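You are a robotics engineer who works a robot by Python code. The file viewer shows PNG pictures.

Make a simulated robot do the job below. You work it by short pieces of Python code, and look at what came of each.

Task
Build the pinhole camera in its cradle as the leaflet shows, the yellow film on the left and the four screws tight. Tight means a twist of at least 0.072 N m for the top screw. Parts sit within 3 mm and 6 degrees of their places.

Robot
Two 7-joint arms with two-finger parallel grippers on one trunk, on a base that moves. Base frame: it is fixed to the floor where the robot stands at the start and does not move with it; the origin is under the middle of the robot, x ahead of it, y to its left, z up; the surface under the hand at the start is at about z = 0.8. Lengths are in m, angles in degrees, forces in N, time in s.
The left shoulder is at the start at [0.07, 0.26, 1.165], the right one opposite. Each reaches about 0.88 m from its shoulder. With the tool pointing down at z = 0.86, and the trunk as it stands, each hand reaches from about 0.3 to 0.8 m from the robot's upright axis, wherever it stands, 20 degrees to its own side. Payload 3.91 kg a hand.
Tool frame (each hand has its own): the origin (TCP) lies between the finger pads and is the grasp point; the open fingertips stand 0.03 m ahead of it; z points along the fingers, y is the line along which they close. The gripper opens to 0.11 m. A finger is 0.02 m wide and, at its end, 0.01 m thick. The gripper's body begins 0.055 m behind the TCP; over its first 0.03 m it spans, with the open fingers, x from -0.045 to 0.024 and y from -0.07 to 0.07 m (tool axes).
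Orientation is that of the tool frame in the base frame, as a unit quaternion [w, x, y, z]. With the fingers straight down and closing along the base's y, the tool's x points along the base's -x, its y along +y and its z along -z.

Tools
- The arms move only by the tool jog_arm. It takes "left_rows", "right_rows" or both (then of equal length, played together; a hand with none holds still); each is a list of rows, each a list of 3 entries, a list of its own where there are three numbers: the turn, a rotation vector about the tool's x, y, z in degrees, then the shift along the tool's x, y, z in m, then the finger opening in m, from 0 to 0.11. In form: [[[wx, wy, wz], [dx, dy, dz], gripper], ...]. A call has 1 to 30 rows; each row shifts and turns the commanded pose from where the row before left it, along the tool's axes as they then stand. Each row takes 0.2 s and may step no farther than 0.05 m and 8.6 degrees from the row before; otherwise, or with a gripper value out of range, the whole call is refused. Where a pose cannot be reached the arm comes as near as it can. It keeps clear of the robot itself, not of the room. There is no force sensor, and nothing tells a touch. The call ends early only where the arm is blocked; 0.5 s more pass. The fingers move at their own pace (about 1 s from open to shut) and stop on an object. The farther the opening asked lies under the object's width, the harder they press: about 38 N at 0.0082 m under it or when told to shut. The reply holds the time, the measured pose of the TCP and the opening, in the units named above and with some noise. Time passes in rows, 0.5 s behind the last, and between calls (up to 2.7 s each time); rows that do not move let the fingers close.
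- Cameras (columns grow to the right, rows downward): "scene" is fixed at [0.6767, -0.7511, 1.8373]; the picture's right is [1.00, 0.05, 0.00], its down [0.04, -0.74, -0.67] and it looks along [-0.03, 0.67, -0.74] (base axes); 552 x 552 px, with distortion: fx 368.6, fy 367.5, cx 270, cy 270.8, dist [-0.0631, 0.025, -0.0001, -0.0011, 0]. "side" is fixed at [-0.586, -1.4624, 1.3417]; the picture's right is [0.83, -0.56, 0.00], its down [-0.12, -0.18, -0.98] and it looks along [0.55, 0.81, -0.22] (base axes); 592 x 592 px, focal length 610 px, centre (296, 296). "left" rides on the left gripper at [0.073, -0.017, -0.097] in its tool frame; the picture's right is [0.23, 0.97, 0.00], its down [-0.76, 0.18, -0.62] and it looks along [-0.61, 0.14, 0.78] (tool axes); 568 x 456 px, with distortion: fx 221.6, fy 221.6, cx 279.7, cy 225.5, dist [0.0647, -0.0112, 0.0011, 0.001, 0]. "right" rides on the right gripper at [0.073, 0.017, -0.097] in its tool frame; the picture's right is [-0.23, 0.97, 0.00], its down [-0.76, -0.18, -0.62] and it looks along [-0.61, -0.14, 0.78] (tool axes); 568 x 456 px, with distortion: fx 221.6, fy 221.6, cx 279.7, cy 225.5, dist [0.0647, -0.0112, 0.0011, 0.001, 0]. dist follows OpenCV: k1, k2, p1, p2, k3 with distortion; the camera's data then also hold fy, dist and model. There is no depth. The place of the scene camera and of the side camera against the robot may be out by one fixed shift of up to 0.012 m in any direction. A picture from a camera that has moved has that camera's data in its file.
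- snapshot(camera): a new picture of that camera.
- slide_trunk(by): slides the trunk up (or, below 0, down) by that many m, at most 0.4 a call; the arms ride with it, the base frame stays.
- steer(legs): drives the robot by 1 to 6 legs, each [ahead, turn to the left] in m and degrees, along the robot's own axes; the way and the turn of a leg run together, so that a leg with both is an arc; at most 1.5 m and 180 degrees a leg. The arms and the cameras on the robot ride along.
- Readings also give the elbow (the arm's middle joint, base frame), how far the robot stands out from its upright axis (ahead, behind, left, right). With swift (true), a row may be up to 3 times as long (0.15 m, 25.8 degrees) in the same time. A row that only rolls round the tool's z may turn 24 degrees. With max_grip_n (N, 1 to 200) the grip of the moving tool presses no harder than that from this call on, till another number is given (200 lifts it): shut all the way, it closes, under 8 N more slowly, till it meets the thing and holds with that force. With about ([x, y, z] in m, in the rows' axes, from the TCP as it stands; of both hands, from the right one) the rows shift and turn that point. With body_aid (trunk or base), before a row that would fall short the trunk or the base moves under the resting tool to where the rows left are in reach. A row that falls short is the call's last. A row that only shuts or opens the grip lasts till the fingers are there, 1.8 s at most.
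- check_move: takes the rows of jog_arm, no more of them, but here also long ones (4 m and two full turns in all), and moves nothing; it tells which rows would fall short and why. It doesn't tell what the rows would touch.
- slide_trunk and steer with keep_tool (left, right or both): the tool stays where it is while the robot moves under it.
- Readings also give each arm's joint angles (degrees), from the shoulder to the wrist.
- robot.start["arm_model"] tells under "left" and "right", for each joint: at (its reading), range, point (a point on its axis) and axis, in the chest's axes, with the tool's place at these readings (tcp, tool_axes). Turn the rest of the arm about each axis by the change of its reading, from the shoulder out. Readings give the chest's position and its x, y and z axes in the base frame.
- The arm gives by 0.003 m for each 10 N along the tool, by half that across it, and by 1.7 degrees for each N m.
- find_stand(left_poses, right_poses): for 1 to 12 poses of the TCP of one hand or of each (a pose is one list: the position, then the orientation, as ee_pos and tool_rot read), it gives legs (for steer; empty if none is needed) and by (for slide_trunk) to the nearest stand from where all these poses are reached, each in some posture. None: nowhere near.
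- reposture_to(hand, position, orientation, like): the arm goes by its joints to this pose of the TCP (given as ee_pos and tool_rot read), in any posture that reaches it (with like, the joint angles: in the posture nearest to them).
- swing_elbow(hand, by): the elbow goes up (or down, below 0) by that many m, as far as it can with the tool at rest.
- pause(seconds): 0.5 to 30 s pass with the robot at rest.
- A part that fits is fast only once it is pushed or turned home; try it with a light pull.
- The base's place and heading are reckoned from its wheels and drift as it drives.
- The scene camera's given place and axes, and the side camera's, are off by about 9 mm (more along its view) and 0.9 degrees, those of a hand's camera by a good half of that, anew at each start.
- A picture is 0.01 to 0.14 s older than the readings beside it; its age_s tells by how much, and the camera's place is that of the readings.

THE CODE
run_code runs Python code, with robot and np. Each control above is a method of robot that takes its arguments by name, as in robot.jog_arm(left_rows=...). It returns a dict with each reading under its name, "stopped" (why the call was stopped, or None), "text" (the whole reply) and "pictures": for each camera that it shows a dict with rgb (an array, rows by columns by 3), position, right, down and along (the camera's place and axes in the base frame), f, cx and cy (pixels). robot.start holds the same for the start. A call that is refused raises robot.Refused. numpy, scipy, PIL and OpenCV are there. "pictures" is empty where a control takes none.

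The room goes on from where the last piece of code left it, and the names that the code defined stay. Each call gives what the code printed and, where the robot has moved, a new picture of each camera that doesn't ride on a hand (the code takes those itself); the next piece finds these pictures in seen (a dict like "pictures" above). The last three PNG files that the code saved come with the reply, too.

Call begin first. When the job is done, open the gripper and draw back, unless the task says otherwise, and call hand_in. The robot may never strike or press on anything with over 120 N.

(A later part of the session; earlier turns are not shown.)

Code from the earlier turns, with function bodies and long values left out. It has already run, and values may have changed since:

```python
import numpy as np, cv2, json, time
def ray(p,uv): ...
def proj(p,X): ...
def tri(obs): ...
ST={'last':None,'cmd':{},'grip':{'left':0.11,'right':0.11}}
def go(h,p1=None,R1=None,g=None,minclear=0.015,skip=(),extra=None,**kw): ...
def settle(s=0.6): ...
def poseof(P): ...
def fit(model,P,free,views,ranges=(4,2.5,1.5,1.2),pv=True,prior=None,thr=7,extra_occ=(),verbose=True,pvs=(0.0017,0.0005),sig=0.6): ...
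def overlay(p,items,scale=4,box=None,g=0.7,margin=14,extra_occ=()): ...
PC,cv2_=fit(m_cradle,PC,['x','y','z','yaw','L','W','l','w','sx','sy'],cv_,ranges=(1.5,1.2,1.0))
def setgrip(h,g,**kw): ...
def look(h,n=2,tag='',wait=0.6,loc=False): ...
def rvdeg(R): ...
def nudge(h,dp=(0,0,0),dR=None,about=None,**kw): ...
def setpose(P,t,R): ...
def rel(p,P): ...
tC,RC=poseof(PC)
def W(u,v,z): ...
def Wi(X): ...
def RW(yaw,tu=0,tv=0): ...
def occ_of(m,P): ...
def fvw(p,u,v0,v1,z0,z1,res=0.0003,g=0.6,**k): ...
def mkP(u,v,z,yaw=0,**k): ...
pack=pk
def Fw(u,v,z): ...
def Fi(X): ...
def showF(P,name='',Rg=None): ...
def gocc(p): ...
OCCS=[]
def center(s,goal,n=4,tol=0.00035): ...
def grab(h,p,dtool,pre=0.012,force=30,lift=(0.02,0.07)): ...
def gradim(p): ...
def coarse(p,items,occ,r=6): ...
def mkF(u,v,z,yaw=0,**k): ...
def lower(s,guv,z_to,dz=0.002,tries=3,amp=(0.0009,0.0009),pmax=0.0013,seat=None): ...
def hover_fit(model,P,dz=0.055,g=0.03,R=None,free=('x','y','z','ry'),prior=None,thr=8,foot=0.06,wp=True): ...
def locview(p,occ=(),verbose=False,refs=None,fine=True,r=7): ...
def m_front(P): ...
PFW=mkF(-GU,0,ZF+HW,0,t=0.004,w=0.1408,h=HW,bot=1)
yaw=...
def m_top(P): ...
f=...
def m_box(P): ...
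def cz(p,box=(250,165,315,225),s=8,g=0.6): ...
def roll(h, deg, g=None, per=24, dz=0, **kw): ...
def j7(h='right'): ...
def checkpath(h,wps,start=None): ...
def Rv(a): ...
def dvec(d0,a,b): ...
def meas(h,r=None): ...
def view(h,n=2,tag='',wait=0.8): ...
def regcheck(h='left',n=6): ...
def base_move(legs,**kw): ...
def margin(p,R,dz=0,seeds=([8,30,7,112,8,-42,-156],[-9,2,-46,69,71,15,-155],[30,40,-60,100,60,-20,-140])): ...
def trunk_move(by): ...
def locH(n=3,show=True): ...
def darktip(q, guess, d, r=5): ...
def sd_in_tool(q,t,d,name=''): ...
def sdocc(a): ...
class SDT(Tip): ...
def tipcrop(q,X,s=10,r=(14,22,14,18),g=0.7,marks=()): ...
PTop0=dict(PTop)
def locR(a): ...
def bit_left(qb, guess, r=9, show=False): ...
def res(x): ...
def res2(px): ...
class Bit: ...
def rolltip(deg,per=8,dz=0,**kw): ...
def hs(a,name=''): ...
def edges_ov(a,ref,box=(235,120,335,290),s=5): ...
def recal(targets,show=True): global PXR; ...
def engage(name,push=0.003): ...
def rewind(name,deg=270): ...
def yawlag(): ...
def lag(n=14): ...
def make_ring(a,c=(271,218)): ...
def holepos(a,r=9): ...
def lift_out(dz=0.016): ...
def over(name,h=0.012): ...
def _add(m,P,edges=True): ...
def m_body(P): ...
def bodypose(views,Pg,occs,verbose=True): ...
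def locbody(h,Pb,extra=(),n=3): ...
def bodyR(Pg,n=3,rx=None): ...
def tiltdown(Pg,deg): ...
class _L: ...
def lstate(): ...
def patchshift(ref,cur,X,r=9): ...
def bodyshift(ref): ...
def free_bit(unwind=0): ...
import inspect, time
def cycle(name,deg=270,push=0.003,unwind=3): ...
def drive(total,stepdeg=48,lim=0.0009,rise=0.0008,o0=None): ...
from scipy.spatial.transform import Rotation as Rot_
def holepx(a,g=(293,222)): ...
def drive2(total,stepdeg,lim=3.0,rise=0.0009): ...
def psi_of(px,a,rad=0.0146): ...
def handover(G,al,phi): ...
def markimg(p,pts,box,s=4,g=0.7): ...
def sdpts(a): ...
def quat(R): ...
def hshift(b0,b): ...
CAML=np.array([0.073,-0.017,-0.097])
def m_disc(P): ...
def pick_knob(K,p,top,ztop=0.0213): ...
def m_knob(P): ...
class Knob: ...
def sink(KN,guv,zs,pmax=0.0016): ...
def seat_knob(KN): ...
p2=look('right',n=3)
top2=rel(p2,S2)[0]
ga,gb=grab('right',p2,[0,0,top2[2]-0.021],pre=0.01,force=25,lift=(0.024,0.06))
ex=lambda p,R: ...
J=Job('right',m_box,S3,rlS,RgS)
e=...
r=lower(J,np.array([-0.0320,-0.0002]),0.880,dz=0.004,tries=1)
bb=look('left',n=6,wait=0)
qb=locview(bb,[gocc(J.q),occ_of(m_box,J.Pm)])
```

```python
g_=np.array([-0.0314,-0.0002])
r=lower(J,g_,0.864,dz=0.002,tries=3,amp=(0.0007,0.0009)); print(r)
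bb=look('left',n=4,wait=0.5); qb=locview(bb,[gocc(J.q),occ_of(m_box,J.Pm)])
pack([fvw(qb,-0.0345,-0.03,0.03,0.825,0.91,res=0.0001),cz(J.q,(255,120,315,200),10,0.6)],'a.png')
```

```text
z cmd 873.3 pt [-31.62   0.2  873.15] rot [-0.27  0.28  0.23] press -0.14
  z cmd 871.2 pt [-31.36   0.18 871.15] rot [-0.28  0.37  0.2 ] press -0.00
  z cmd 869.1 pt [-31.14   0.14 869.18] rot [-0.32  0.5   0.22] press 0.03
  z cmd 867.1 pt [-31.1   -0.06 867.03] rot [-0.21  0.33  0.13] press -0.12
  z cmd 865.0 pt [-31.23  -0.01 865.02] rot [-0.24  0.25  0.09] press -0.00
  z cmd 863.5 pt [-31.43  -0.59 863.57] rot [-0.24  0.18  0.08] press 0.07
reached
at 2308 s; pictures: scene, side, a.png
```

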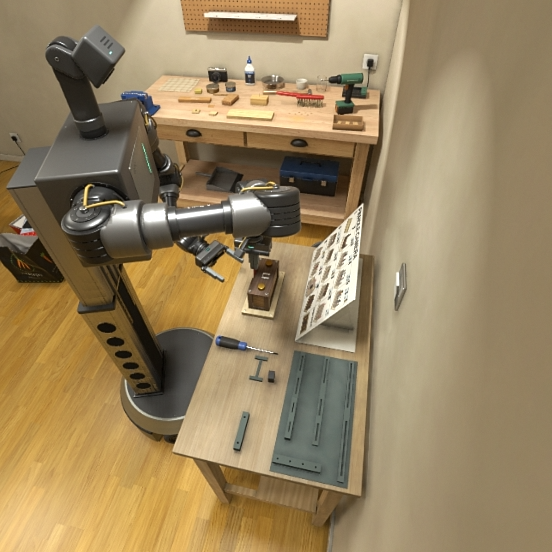

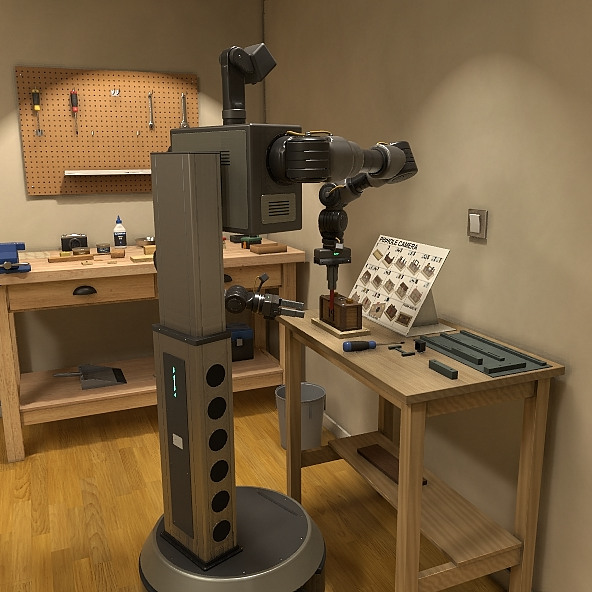

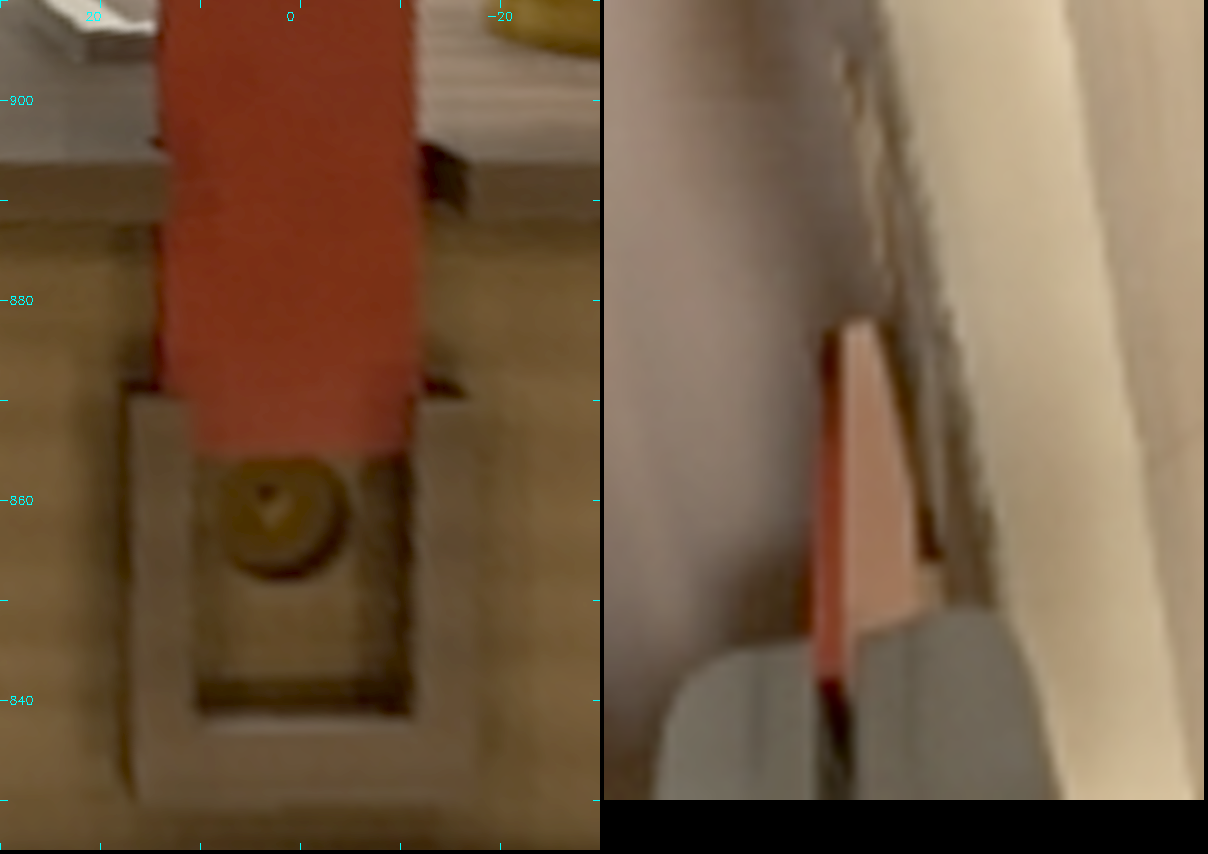

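```python
g_=np.array([-0.0317,-0.0002])
r=lower(J,g_,0.842,dz=0.005,tries=1,pmax=0.0018,amp=(0.0006,0.0006)); print(r)
if r=='reached':
    r=lower(J,g_,0.828,dz=0.0015,tries=0,pmax=0.0016,seat=0.841); print(r)
bb=look('left',n=4,wait=0.5); qb=locview(bb,[gocc(J.q),occ_of(m_box,J.Pm)])
pack([fvw(qb,-0.0345,-0.03,0.03,0.825,0.925,res=0.00012),cz(J.q,(255,120,315,200),10,0.6)],'a.png')
```

```text
z cmd 858.6 pt [-31.59  -0.1  857.73] rot [-0.33  0.07  0.06] press -0.85
  z cmd 852.7 pt [-31.64  -0.14 852.12] rot [-0.24  0.1   0.08] press -0.60
  z cmd 847.1 pt [-31.71  -0.19 847.16] rot [-0.16  0.07  0.07] press 0.04
  z cmd 842.1 pt [-31.75  -0.28 841.83] rot [-0.18  0.05  0.07] press -0.29
reached
  z cmd 840.3 pt [-31.75  -0.29 839.62] rot [-0.17  0.06  0.06] press -0.71
  z cmd 838.1 pt [-31.76  -0.31 838.26] rot [-0.16  0.04  0.07] press 0.14
  z cmd 836.6 pt [-31.76  -0.34 836.17] rot [-0.17  0.05  0.06] press -0.46
  z cmd 834.7 pt [-31.75  -0.84 834.01] rot [-0.14  0.03  0.06] press -0.66
  z cmd 832.5 pt [-31.82  -0.76 833.95] rot [-0.15  0.01  0.08] press 1.44
  z cmd 831.9 pt [-31.89  -0.69 833.88] rot [-0.17 -0.05  0.09] press 1.93
seated
at 2320 s; pictures: scene, side, a.png
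```

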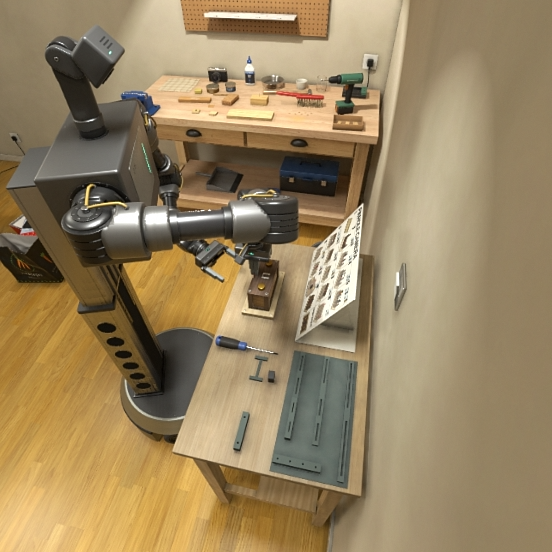

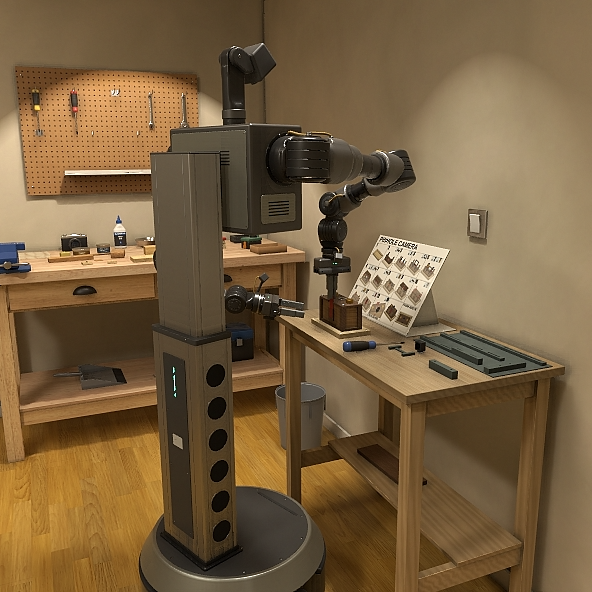

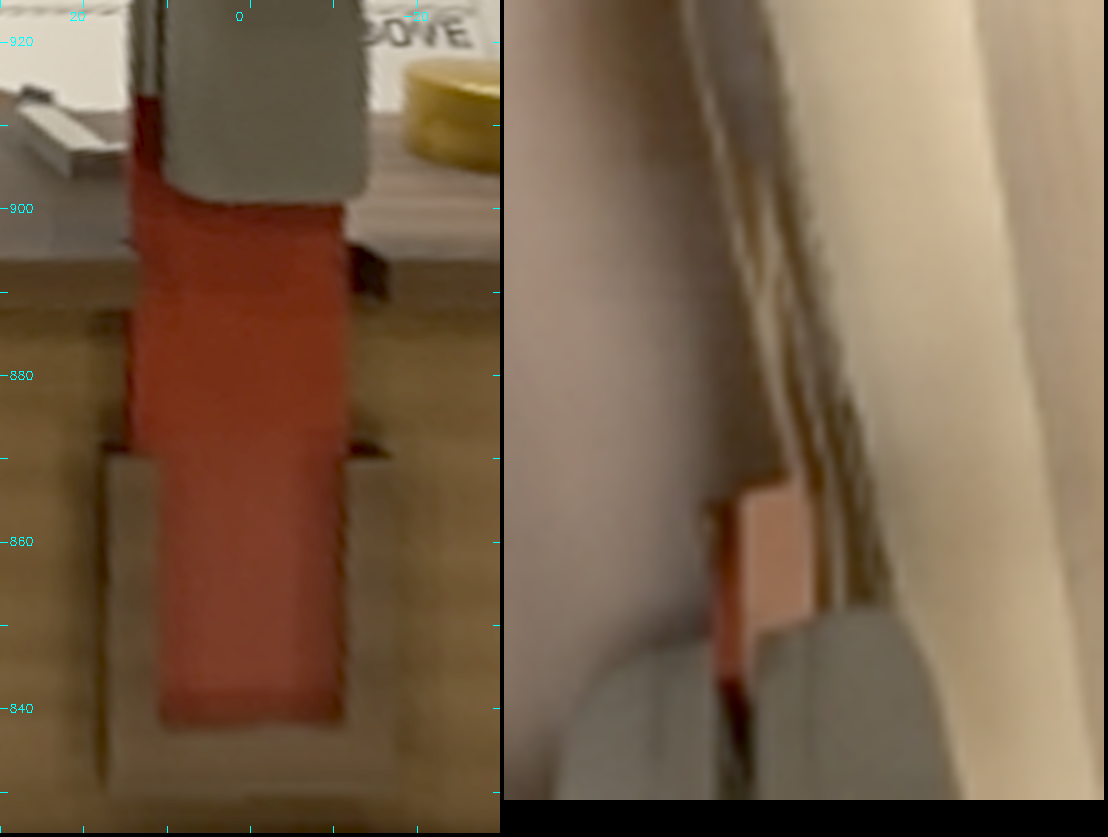

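```python
nudge('right',(0,0,0.0012),step=0.001)
setgrip('right',0.01); settle(0.5)
nudge('right',(0,0,0.016),step=0.005); nudge('right',(0,0,0.05),step=0.02)
SHf=mkF(-0.0317,-0.0004,0.912,W=0.002,L=0.026,h=0.078)
a=look('right',n=3); b=look('left',n=4,wait=0)
qa=locview(a,[occ_of(m_box,SHf)]); qb=locview(b,[occ_of(m_box,SHf),gocc(qa)])
Sx=dict(SHf); Sx['h']=0.04
Sx,_=fit(m_box,Sx,['x','y','z','rx','ry'],[qa,qb],pv=False,thr=6,ranges=(2,1.5,1),extra_occ=[occ_of(m_top,PTop0)],prior=dict(rx=1,ry=1)); showF(Sx)
SHf=dict(Sx); SHf['h']=0.078; OCCS.append((m_box,SHf))
ims=[overlay(qa,[(m_box,Sx)],6,margin=25),overlay(qb,[(m_box,SHf)],5,margin=25)]
go('right',W(0.05,-0.2,1.0),RW(90),g=0.05,quiet=True); go('right',W(0.095,-0.318,0.9),RW(90),quiet=True)
v1=look('right',n=4)
pack(ims+[v1['rgb'],cz(v1,(240,120,330,210),7)],'a.png')
```

```text
fit n [62, 140] med px 0.246
  x=574.94(0.10)  y=72.76(0.14)  z=912.87(0.09)  rx=-0.13(0.35)  ry=0.03(0.39)
 F u,v,z mm [-33.13  -0.01 912.87] rot [-0.13  0.03 -0.  ]
at 2328 s; pictures: scene, side, a.png
```

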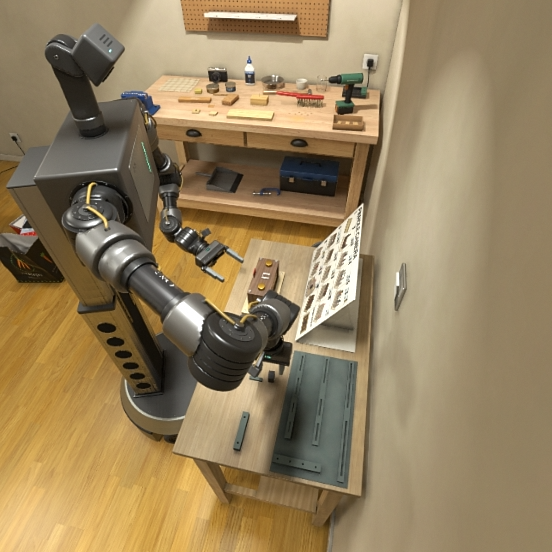

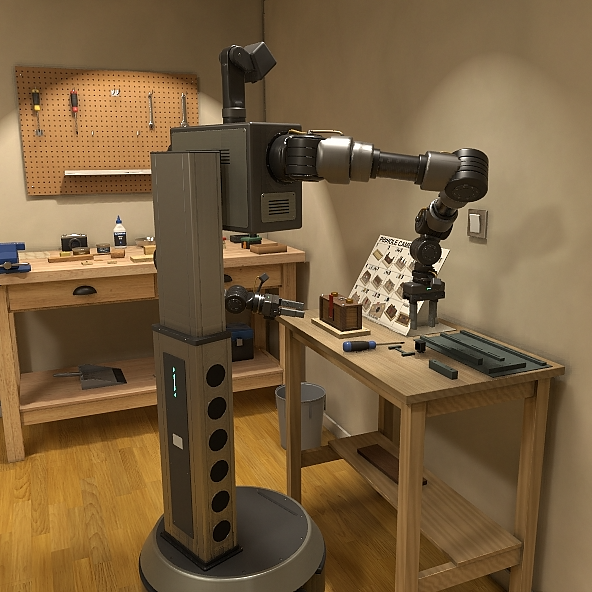

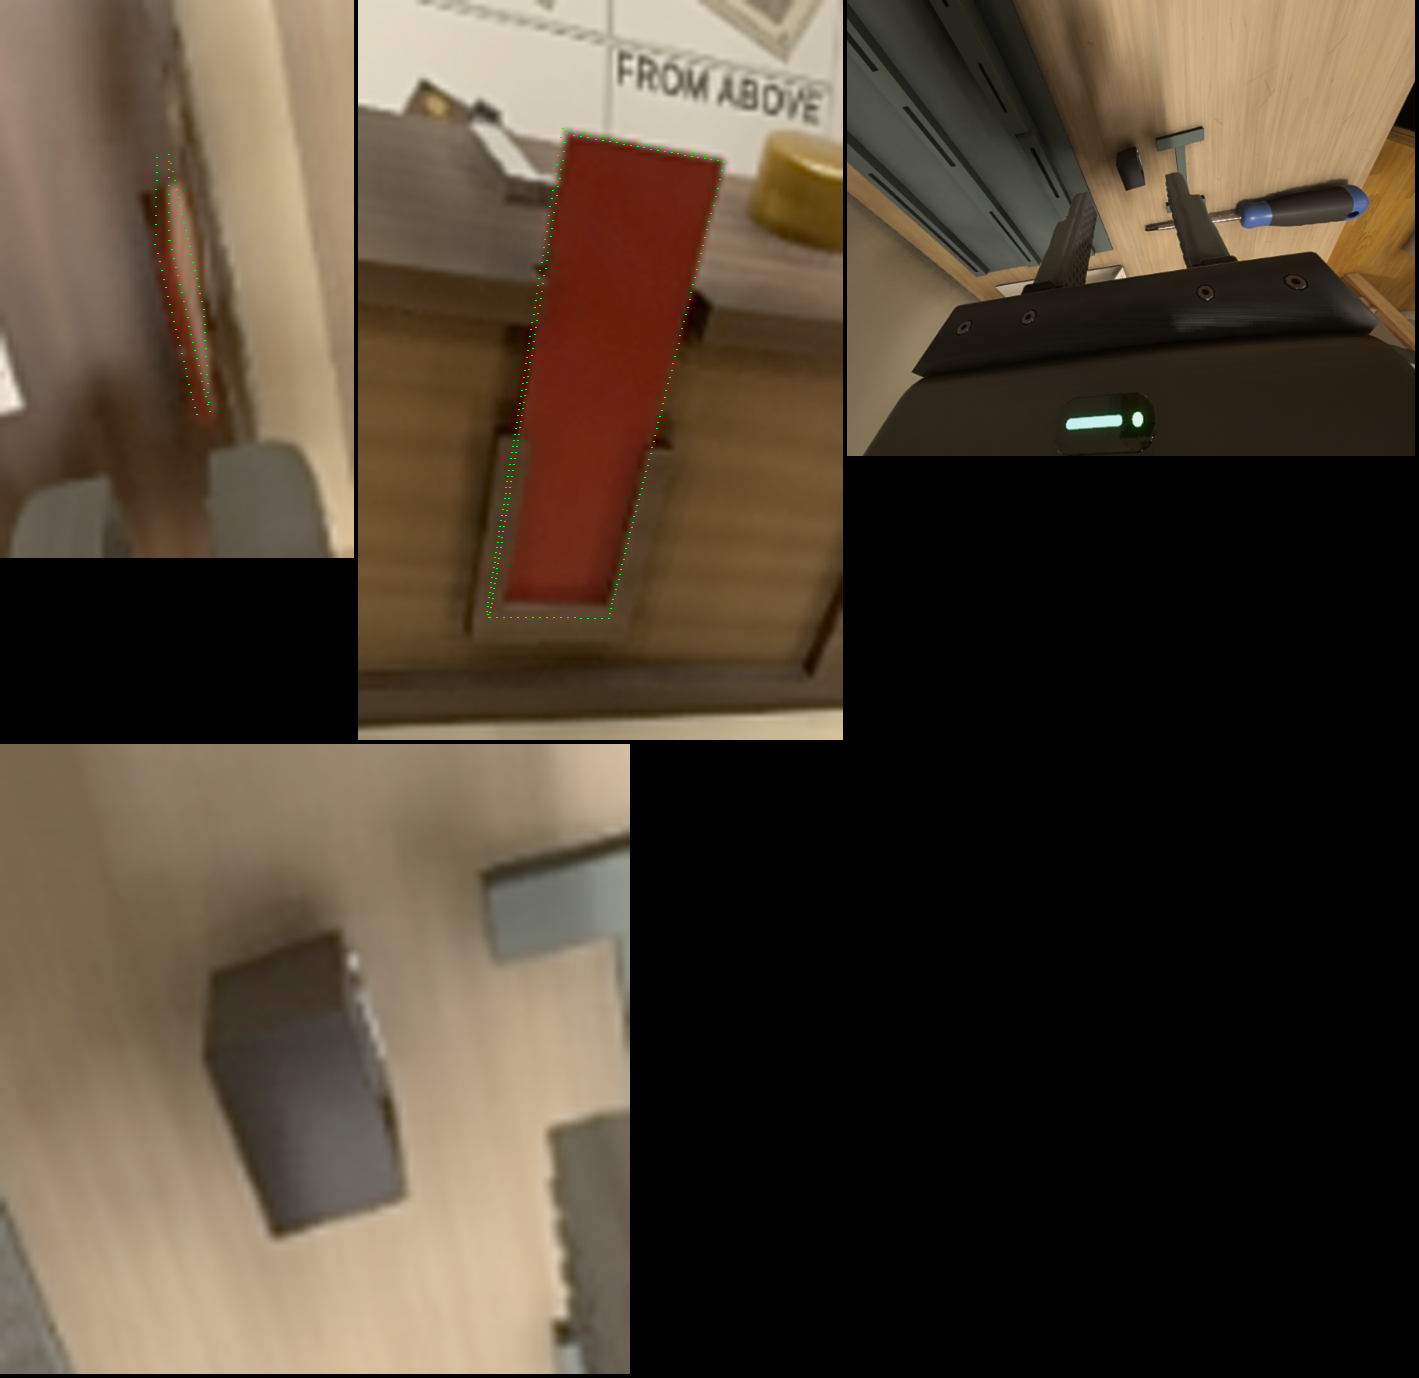

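```python
go('right',W(0.095,-0.318,0.93),RW(90),quiet=True)
go('right',W(0.15,-0.318,0.90),RW(175),quiet=True,g=0.07); v2=look('right',n=5)
go('right',W(0.095,-0.318,0.94),RW(90),quiet=True)
c=checkpath('right',[(W(0.03,-0.335,0.90),RW(5))]); print(c,j7())
if 'every' in c: go('right',W(0.03,-0.335,0.90),RW(5),quiet=True)
v3=look('right',n=5)
X=W(0.095,-0.318,0.812); ims=[]
for v_ in (v2,v3):
    u=proj(v_,X); ims+=[cz(v_,(int(u[0])-30,int(u[1])-30,int(u[0])+30,int(u[1])+30),11,0.45)[::-1,::-1]]
pack(ims+[v2['rgb'],v3['rgb']],'a.png')
```

```text
every row is in reach 77.6
at 2338 s; pictures: scene, side, a.png
```

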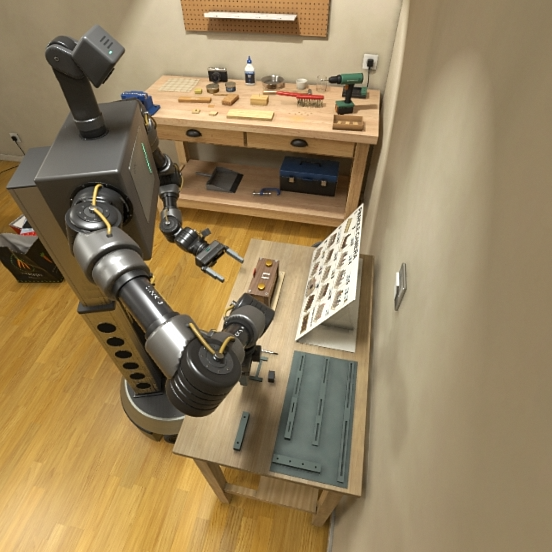

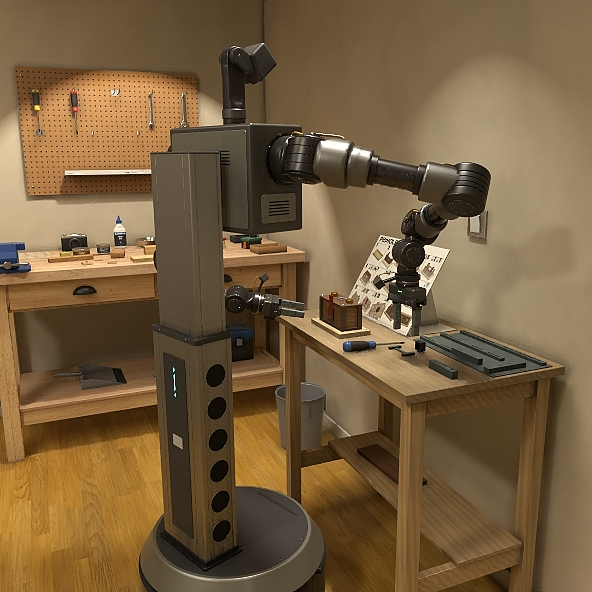

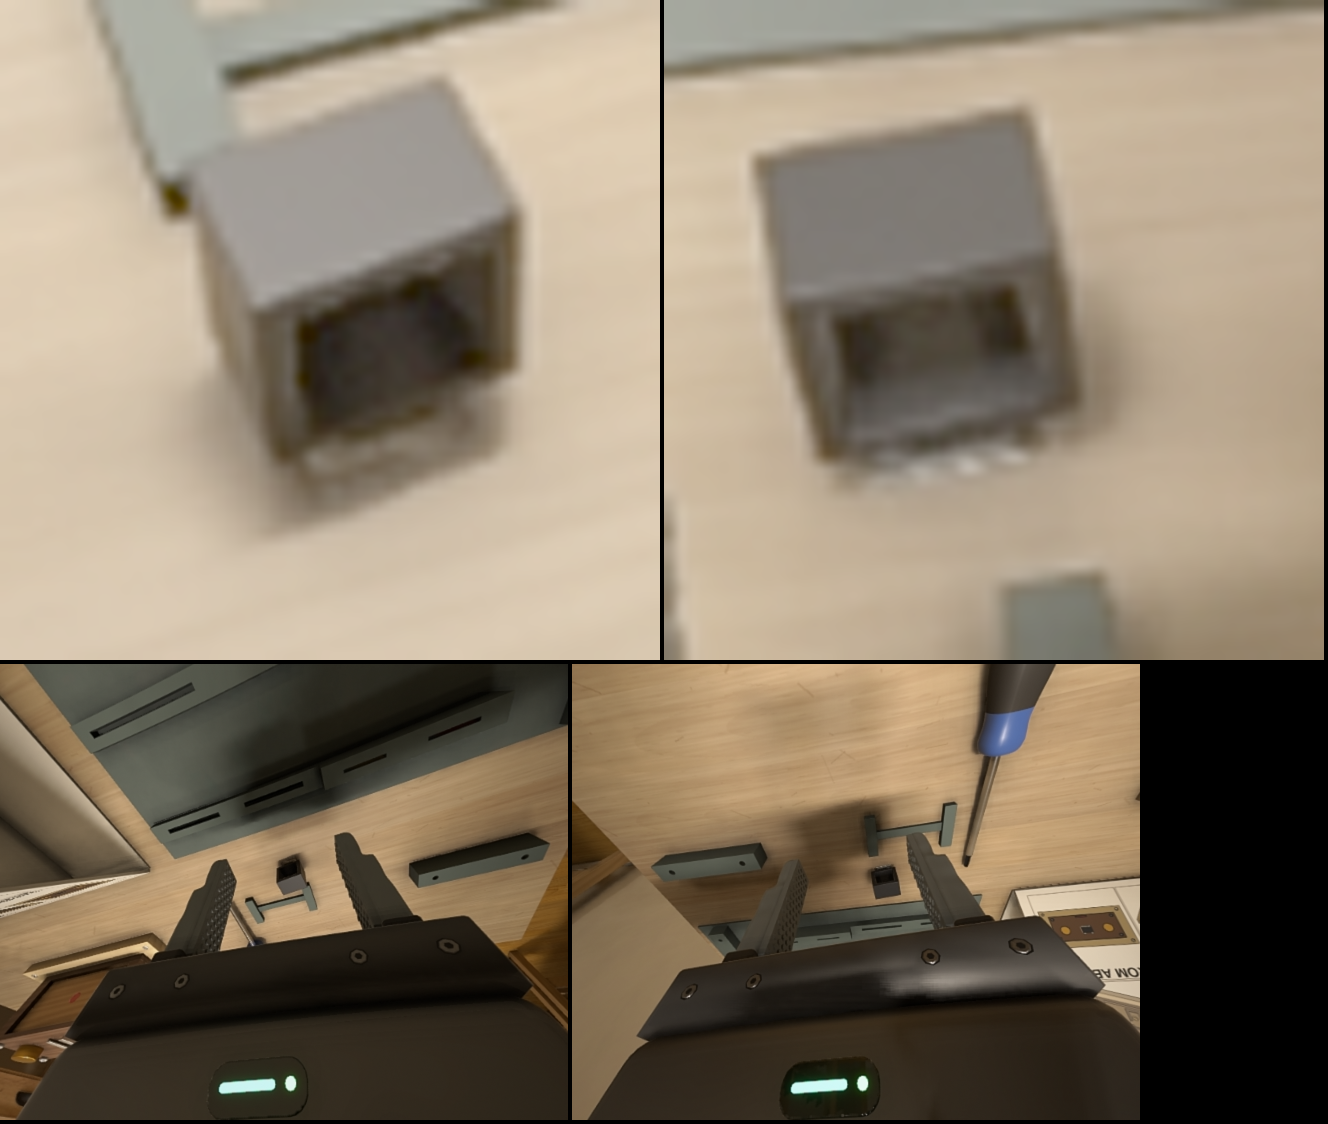

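```python
for v_ in (v1,v2,v3): gradim(v_)
VF=mkP(0.095,-0.318,0.826,W=0.018,L=0.027,h=0.021)
sh=coarse(v1,[(m_box,VF)],[],r=9); VF=setpose(VF,poseof(VF)[0]+sh,poseof(VF)[1])
def corners(p,pts): return np.array(pts)
# top corners picked by eye, to start the fit
u2=proj(v2,X); u3=proj(v3,X)
def fromcrop(u,x,y,x0): return np.array([int(u[0])+30-(x-x0)/11-0.5,int(u[1])+30-y/11-0.5])
c2=[fromcrop(u2,x,y,0) for x,y in[(190,165),(447,78),(520,205),(255,310)]]
c3=[fromcrop(u3,x,y,664) for x,y in[(755,155),(1028,108),(1058,250),(788,302)]]
T_=[tri([v2,v3],[c2[i],c3[(i+2)%4]]) for i in range(4)]
T_=[t[0] if isinstance(t,tuple) else t for t in T_]
print([Wi(t).round(4) for t in T_])
c=np.mean(T_,0); e=(T_[1]-T_[0]+T_[2]-T_[3])/2; f=(T_[3]-T_[0]+T_[2]-T_[1])/2
yaw=np.degrees(np.arctan2((RC.T@f)[1],(RC.T@f)[0])); print(np.linalg.norm(e),np.linalg.norm(f),yaw)
cw=Wi(c); VF=mkP(cw[0],cw[1],cw[2],yaw=yaw,W=np.linalg.norm(f),L=np.linalg.norm(e),h=0.021)
VF,o=fit(m_box,VF,['x','y','z','yaw','W','L','h'],[v1,v2,v3],pv=True,thr=5,ranges=(4,3,2,1.2,1))
print(Wi(poseof(VF)[0]),VF['yaw']-PC['yaw'],j7())
pack([overlay(v_,[(m_box,VF)],10,margin=10) for v_ in (v1,v2,v3)],'a.png')
```

```text
Traceback (most recent call last):
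  File "code293", line 11, in <module>
    T_=[tri([v2,v3],[c2[i],c3[(i+2)%4]]) for i in range(4)]
        ~~~^^^^^^^^^^^^^^^^^^^^^^^^^^^^^
TypeError: tri() takes 1 positional argument but 2 were given
at 2338 s; pictures: none, as the robot has not moved
```

```python
def tri2(vs,pxs):
    A_=np.zeros((3,3)); b_=np.zeros(3)
    for v_,px in zip(vs,pxs):
        d_=ray(v_,px); d_=d_/np.linalg.norm(d_); M=np.eye(3)-np.outer(d_,d_); A_+=M; b_+=M@v_['position']
    return np.linalg.solve(A_,b_)
T_=[tri2([v2,v3],[c2[i],c3[(i+2)%4]]) for i in range(4)]
print([Wi(t).round(4) for t in T_])
c=np.mean(T_,0); e=(T_[1]-T_[0]+T_[2]-T_[3])/2; f=(T_[3]-T_[0]+T_[2]-T_[1])/2
yaw=np.degrees(np.arctan2((RC.T@f)[1],(RC.T@f)[0])); print(np.linalg.norm(e),np.linalg.norm(f),yaw)
cw=Wi(c); VF=mkP(cw[0],cw[1],cw[2],yaw=yaw,W=np.linalg.norm(f),L=np.linalg.norm(e),h=0.021)
VF,o=fit(m_box,VF,['x','y','z','yaw','W','L','h'],[v1,v2,v3],pv=True,thr=5,ranges=(4,3,2,1.2,1))
print(Wi(poseof(VF)[0]),VF['yaw']-PC['yaw'],j7())
pack([overlay(v_,[(m_box,VF)],10,margin=10) for v_ in (v1,v2,v3)],'a.png')
```

```text
[array([ 0.0879, -0.3265,  0.8302]), array([ 0.0855, -0.3017,  0.8303]), array([ 0.1024, -0.2998,  0.8311]), array([ 0.1053, -0.3252,  0.8303])]
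0.02520132415758352 0.017257613154230342 5.3090374133130265
fit n [95, 85, 70] med px 0.117
  x=645.34(0.41)  y=-258.49(0.40)  z=830.60(0.67)  yaw=-5.08(0.40)  W=17.84(0.14)  L=25.94(0.17)  h=25.73(0.37)
[ 0.0948 -0.3131  0.8306] 5.1166006525001455 164.4
at 2338 s; pictures: a.png
```

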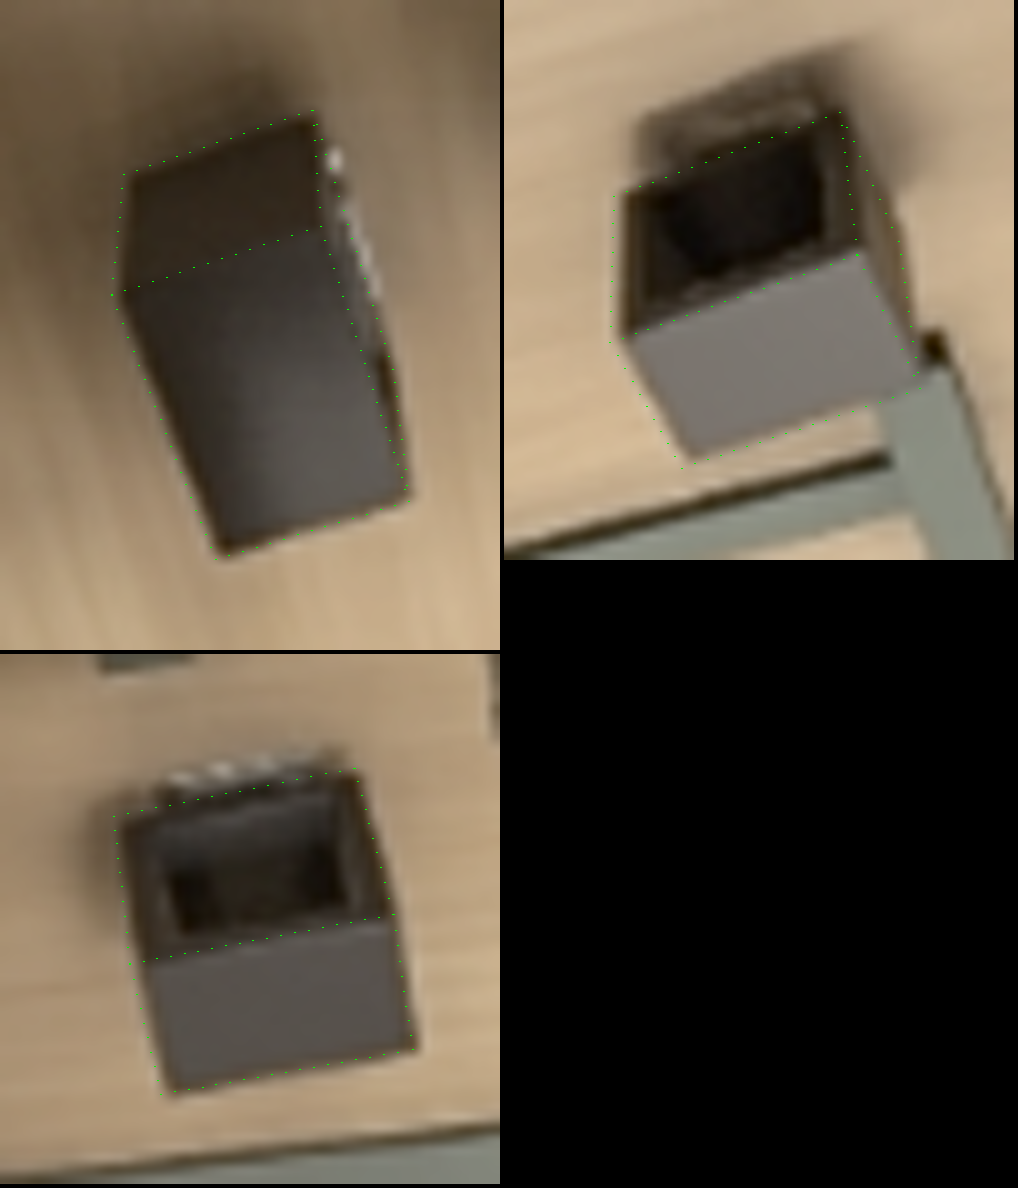

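```python
RV=RW(5.1)
p,VFb,top,ft=hover_fit(m_box,VF,dz=0.05,g=0.042,R=RV,free=('x','y','z','yaw'),prior=dict(z=0.001,yaw=0.6),thr=5,foot=0.03,wp=False)
print(j7(),rvdeg(rel(p,VFb)[1]@np.diag([-1,1,-1])))
nudge('right',p['R']@np.array([top[0],top[1]+0.0002,0]),step=0.01); nudge('right',(0,0,-(top[2]-0.026)),step=0.01)
p2=look('right',n=3); gradim(p2)
sh=coarse(p2,[(m_box,VFb)],[],r=5); V2=setpose(VFb,poseof(VFb)[0]+sh,poseof(VFb)[1])
V2,_=fit(m_box,V2,['x','y','z','yaw'],[p2],pv=False,thr=5,ranges=(2,1.5,1),prior=dict(z=0.001,yaw=0.6)); top2=rel(p2,V2)[0]; print('top in tool',top2*1000,rvdeg(rel(p2,V2)[1]@np.diag([-1,1,-1])),j7())
ga,gb=grab('right',p2,[top2[0],top2[1]+0.0002,top2[2]-0.015],pre=0.03,force=20,lift=(0.01,0.08))
gradim(gb); V3=setpose(V2,gb['tcp']+gb['R']@np.array([0,-0.0002,0.015]),gb['R']@rel(p2,V2)[1])
V3,_=fit(m_box,V3,['x','y','z','yaw','ry'],[gb],pv=False,thr=5,ranges=(3,2,1.5,1),prior=dict(z=0.001,yaw=0.5,ry=0.7)); rlV=rel(gb,V3); print(rlV[0]*1000,rvdeg(rlV[1]@np.diag([-1,1,-1])))
pack([overlay(p2,[(m_box,V2)],7,margin=15),overlay(gb,[(m_box,V3)],7,margin=15,g=0.5)],'a.png')
```

```text
Traceback (most recent call last):
  File "code295", line 3, in <module>
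    p,VFb,top,ft=hover_fit(m_box,VF,dz=0.05,g=0.042,R=RV,free=('x','y','z','yaw'),prior=dict(z=0.001,yaw=0.6),thr=5,foot=0.03,wp=False)
                 ~~~~~~~~~^^^^^^^^^^^^^^^^^^^^^^^^^^^^^^^^^^^^^^^^^^^^^^^^^^^^^^^^^^^^^^^^^^^^^^^^^^^^^^^^^^^^^^^^^^^^^^^^^^^^^^^^^^^^^
  File "code76", line 8, in hover_fit
    via('right',t+[0,0,dz],R,0.98,g=g,minclear=0.003)
    ~~~^^^^^^^^^^^^^^^^^^^^^^^^^^^^^^^^^^^^^^^^^^^^^^
  File "code40", line 15, in via
    if p0[2]<zs-1e-4: go(h,[p0[0],p0[1],zs],quiet=True,minclear=-1,step=0.03)
                      ~~^^^^^^^^^^^^^^^^^^^^^^^^^^^^^^^^^^^^^^^^^^^^^^^^^^^^^
RuntimeError: right hand would fall short: row 2 (row 2: joint 5, 7 at its end (1 is at the shoulder); short by 0.011 m and 0.0 degrees; another posture of the arm reaches the last pose; with body_aid the robot looks for a place from which the rows are in reach)
at 2338 s; pictures: scene, side
```

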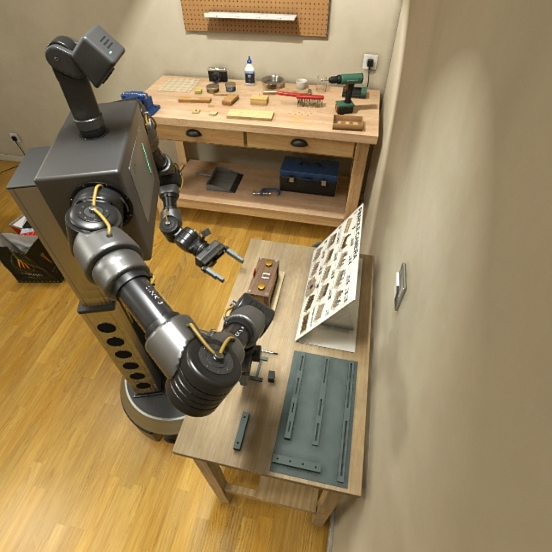

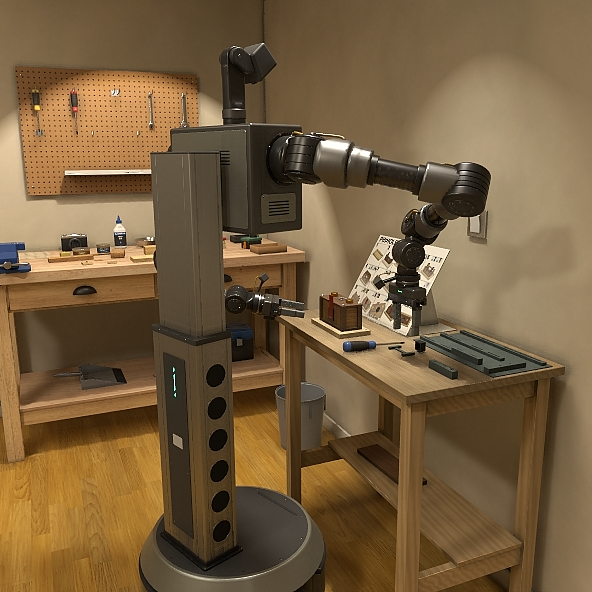

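```python
t_=poseof(VF)[0]
print(ST['last']['right_joint angles'])
print(checkpath('right',[(t_+[0,0,0.06],RV),(t_+[0,0,0.045],RV),(t_+[0,0,0.012],RV),(t_+[0,0,0.04],RV),(t_+[0,0,0.06],RW(60))]))
```

```text
[73.7, 59.7, -111.3, 122.9, -63.4, -25.8, 164.4]
every row is in reach
at 2338 s; pictures: scene, side
```

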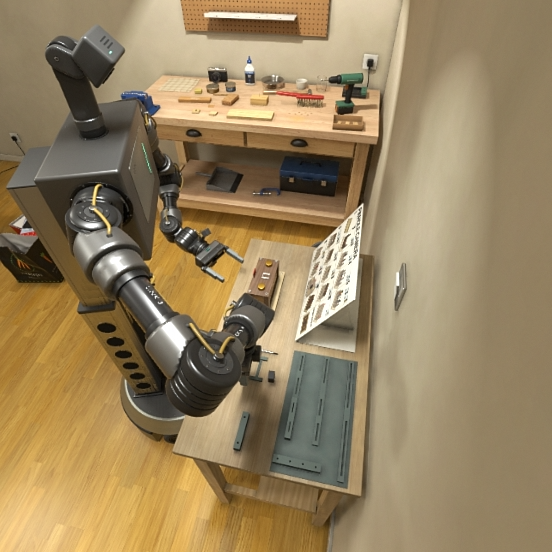

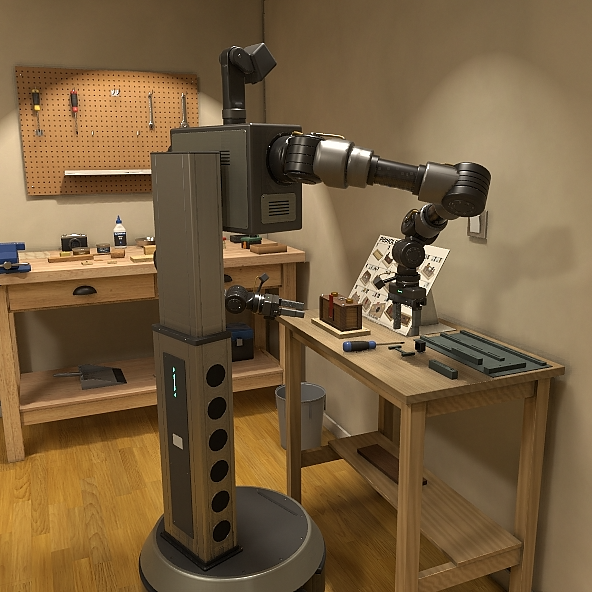

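```python
go('right',t_+[0,0,0.06],RV,g=0.042,minclear=0.003,step=0.02); go('right',t_+[0,0,0.045],RV,minclear=-1,step=0.02)
p=look('right',n=3); gradim(p); sh=coarse(p,[(m_box,VF)],[],r=7); VFb=setpose(VF,t_+sh,poseof(VF)[1])
VFb,_=fit(m_box,VFb,['x','y','z','yaw'],[p],pv=False,thr=5,ranges=(3,2,1.5,1),prior=dict(z=0.001,yaw=0.6)); top=rel(p,VFb)[0]
print(top*1000,j7(),rvdeg(rel(p,VFb)[1]@np.diag([-1,1,-1])))
nudge('right',p['R']@np.array([top[0],top[1]+0.0002,0]),step=0.01); nudge('right',(0,0,-(top[2]-0.026)),step=0.01)
p2=look('right',n=3); gradim(p2)
sh=coarse(p2,[(m_box,VFb)],[],r=5); V2=setpose(VFb,poseof(VFb)[0]+sh,poseof(VFb)[1])
V2,_=fit(m_box,V2,['x','y','z','yaw'],[p2],pv=False,thr=5,ranges=(2,1.5,1),prior=dict(z=0.001,yaw=0.6)); top2=rel(p2,V2)[0]; print('top in tool',top2*1000,rvdeg(rel(p2,V2)[1]@np.diag([-1,1,-1])),j7())
assert np.abs(top2[:2]).max()<0.004
ga,gb=grab('right',p2,[top2[0],top2[1]+0.0002,top2[2]-0.015],pre=0.03,force=20,lift=(0.01,0.025))
gradim(gb); V3=setpose(V2,gb['tcp']+gb['R']@np.array([0,-0.0002,0.015]),gb['R']@rel(p2,V2)[1])
V3,_=fit(m_box,V3,['x','y','z','yaw','ry'],[gb],pv=False,thr=5,ranges=(3,2,1.5,1),prior=dict(z=0.001,yaw=0.5,ry=0.7)); rlV=rel(gb,V3); print(rlV[0]*1000,rvdeg(rlV[1]@np.diag([-1,1,-1])))
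pack([overlay(p2,[(m_box,V2)],7,margin=15),overlay(gb,[(m_box,V3)],7,margin=15,g=0.5)],'a.png')
```

```text
right t 2339.1 pos [ 0.6452 -0.2597  0.8944] err mm [-0.1 -1.2  3.8] rot err [-0.22  0.12 -0.17] open 0.042 J [75.5, 54.3, -110.1, 109.1, -62.1, -18.0, 157.5] stop None
right t 2339.7 pos [ 0.6443 -0.2606  0.8785] err mm [-1.  -2.1  2.9] rot err [-0.22  0.12 -0.17] open 0.042 J [73.5, 53.6, -110.3, 107.1, -60.2, -18.8, 156.0] stop None
fit n [115] med px 0.141
  x=644.82(0.30)  y=-258.60(0.11)  z=830.60(0.57)  yaw=-4.97(0.39)
[-0.8909  2.2399 47.2971] 156.0 [-0.1247 -0.03   -0.24  ]
fit n [131] med px 0.155
  x=645.91(0.29)  y=-257.51(0.11)  z=831.78(0.47)  yaw=-4.92(0.37)
top in tool [ 0.1131 -0.7301 26.2052] [-0.1369  0.0315 -0.2531] 154.0
opening 0.0253 0.0253
fit n [72] med px 0.11
  x=644.55(0.38)  y=-257.63(0.27)  z=867.52(0.57)  yaw=-4.90(0.37)  ry=0.54(0.38)
[ 0.2567 -0.2696 14.3098] [-0.1361  0.4778 -0.2083]
at 2348 s; pictures: scene, side, a.png
```

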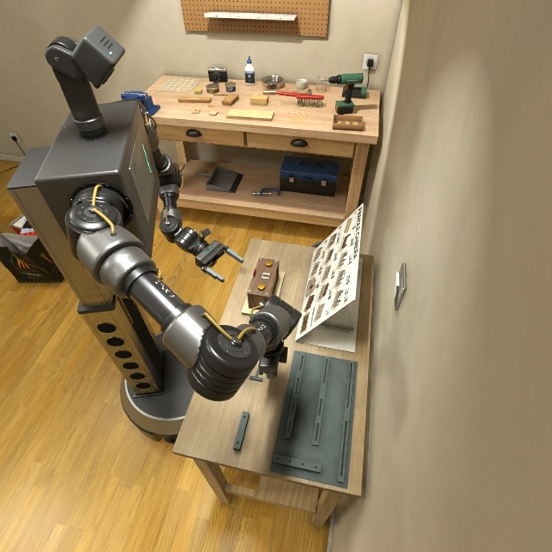

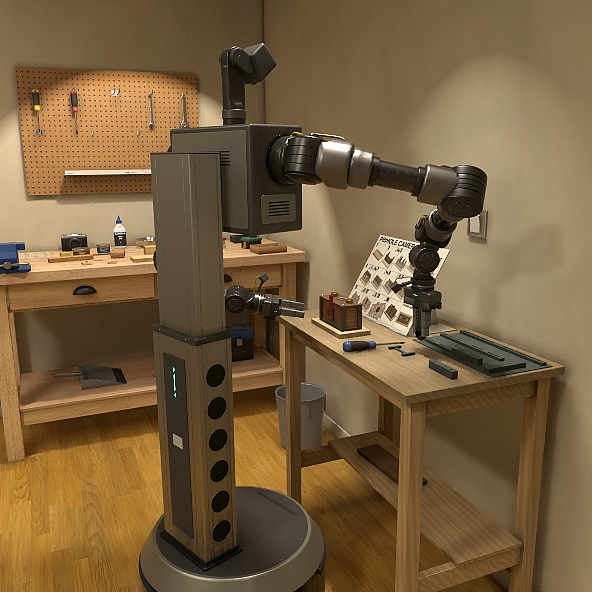

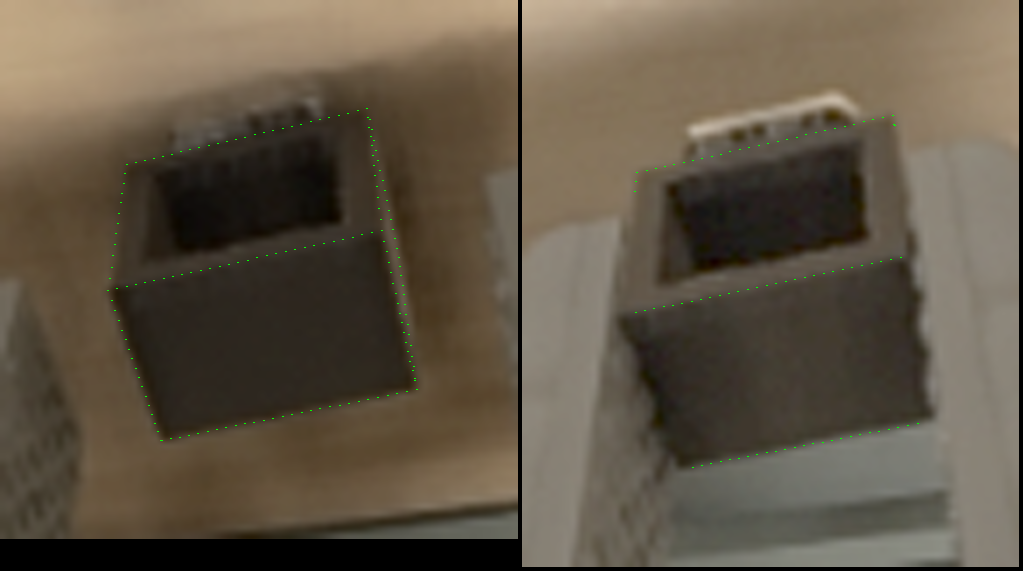

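```python
roll('right',-85); 
p0=ST['cmd']['right'][0]; go('right',[p0[0],p0[1],1.0],quiet=True,minclear=-1,step=0.03)
roll('right',-65.5)
pv_=Fw(-0.085,0.025,0.94+0.046)
go('right',W(0.0,-0.15,1.01),RW(155.5),quiet=True); go('right',pv_+[0,0,0.02],RW(155.5),quiet=True); go('right',pv_,RW(155.5),quiet=True)
VV=[]; ims=[]
for k in range(3):
    if k: roll('right',-90)
    a=look('right',n=2); b=look('left',n=8,wait=0); VV.append((a,b)); print(j7())
    u=proj(b,a['tcp']+a['R']@[0,0,0.033]); ims.append(cz(b,(int(u[0])-40,max(int(u[1])-45,0),int(u[0])+40,int(u[1])+45),6,0.5))
pack(ims+[b['rgb']],'a.png')
```

```text
71.5
-16.5
-105.5
at 2362 s; pictures: scene, side, a.png
```

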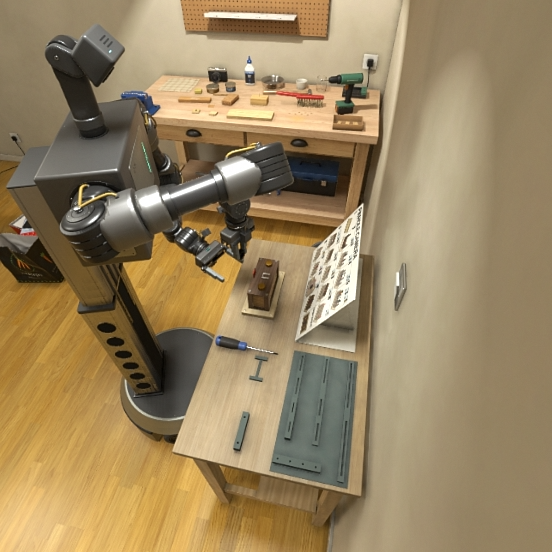

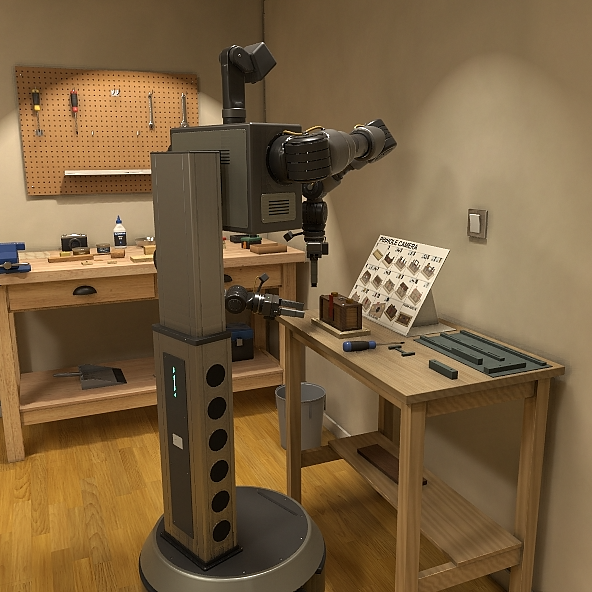

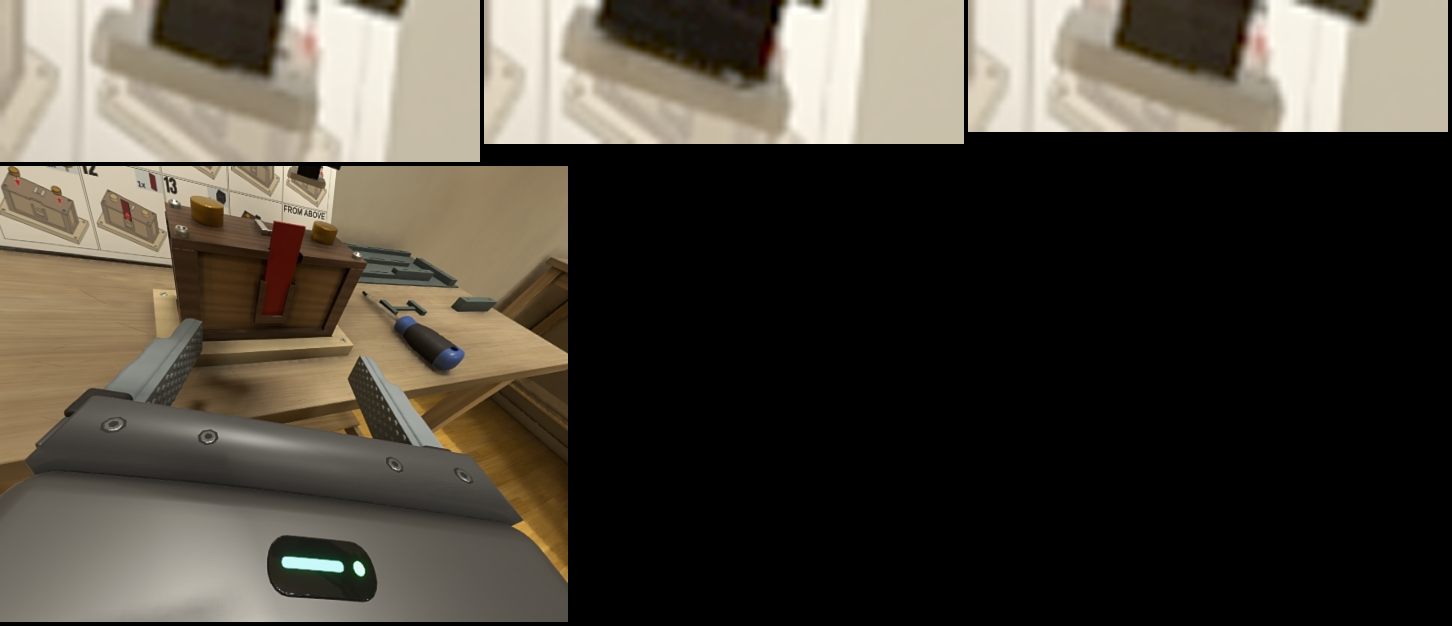

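```python
pl,Rl=ST['cmd']['left']; camp=pl+Rl@CAML
Rl2=Rl@Rot_.from_rotvec([0,np.radians(10),0]).as_matrix(); pl2=camp-Rl2@CAML-[0,0,0.0]
print(Fi(pl2),Rl2[:,2]); c=checkpath('left',[(pl2,Rl2)]); print(c)
if 'every' in c: go('left',pl2,Rl2)
nudge('right',(0,0,-0.015),step=0.01)
VV=[]; ims=[]
for k in range(3):
    if k: roll('right',90)
    a=look('right',n=2); b=look('left',n=8,wait=0); VV.append((a,b)); print(j7())
    u=proj(b,a['tcp']+a['R']@[0,0,0.033]); ims.append(cz(b,(int(u[0])-40,max(int(u[1])-45,0),int(u[0])+40,int(u[1])+45),6,0.5))
pack(ims+[b['rgb']],'a.png')
```

```text
[-0.1288  0.0307  0.8901] [ 0.8462 -0.5328 -0.    ]
every row is in reach
left t 2362.7 pos [0.4821 0.1223 0.891 ] err mm [-4.1  2.4  0.9] rot err [ 0.03 -0.18 -0.24] open 0.0997 J [6.6, 29.8, -90.1, 100.9, 47.4, 8.3, -161.7] stop None
-107.1
-19.9
69.4
at 2368 s; pictures: scene, side, a.png
```

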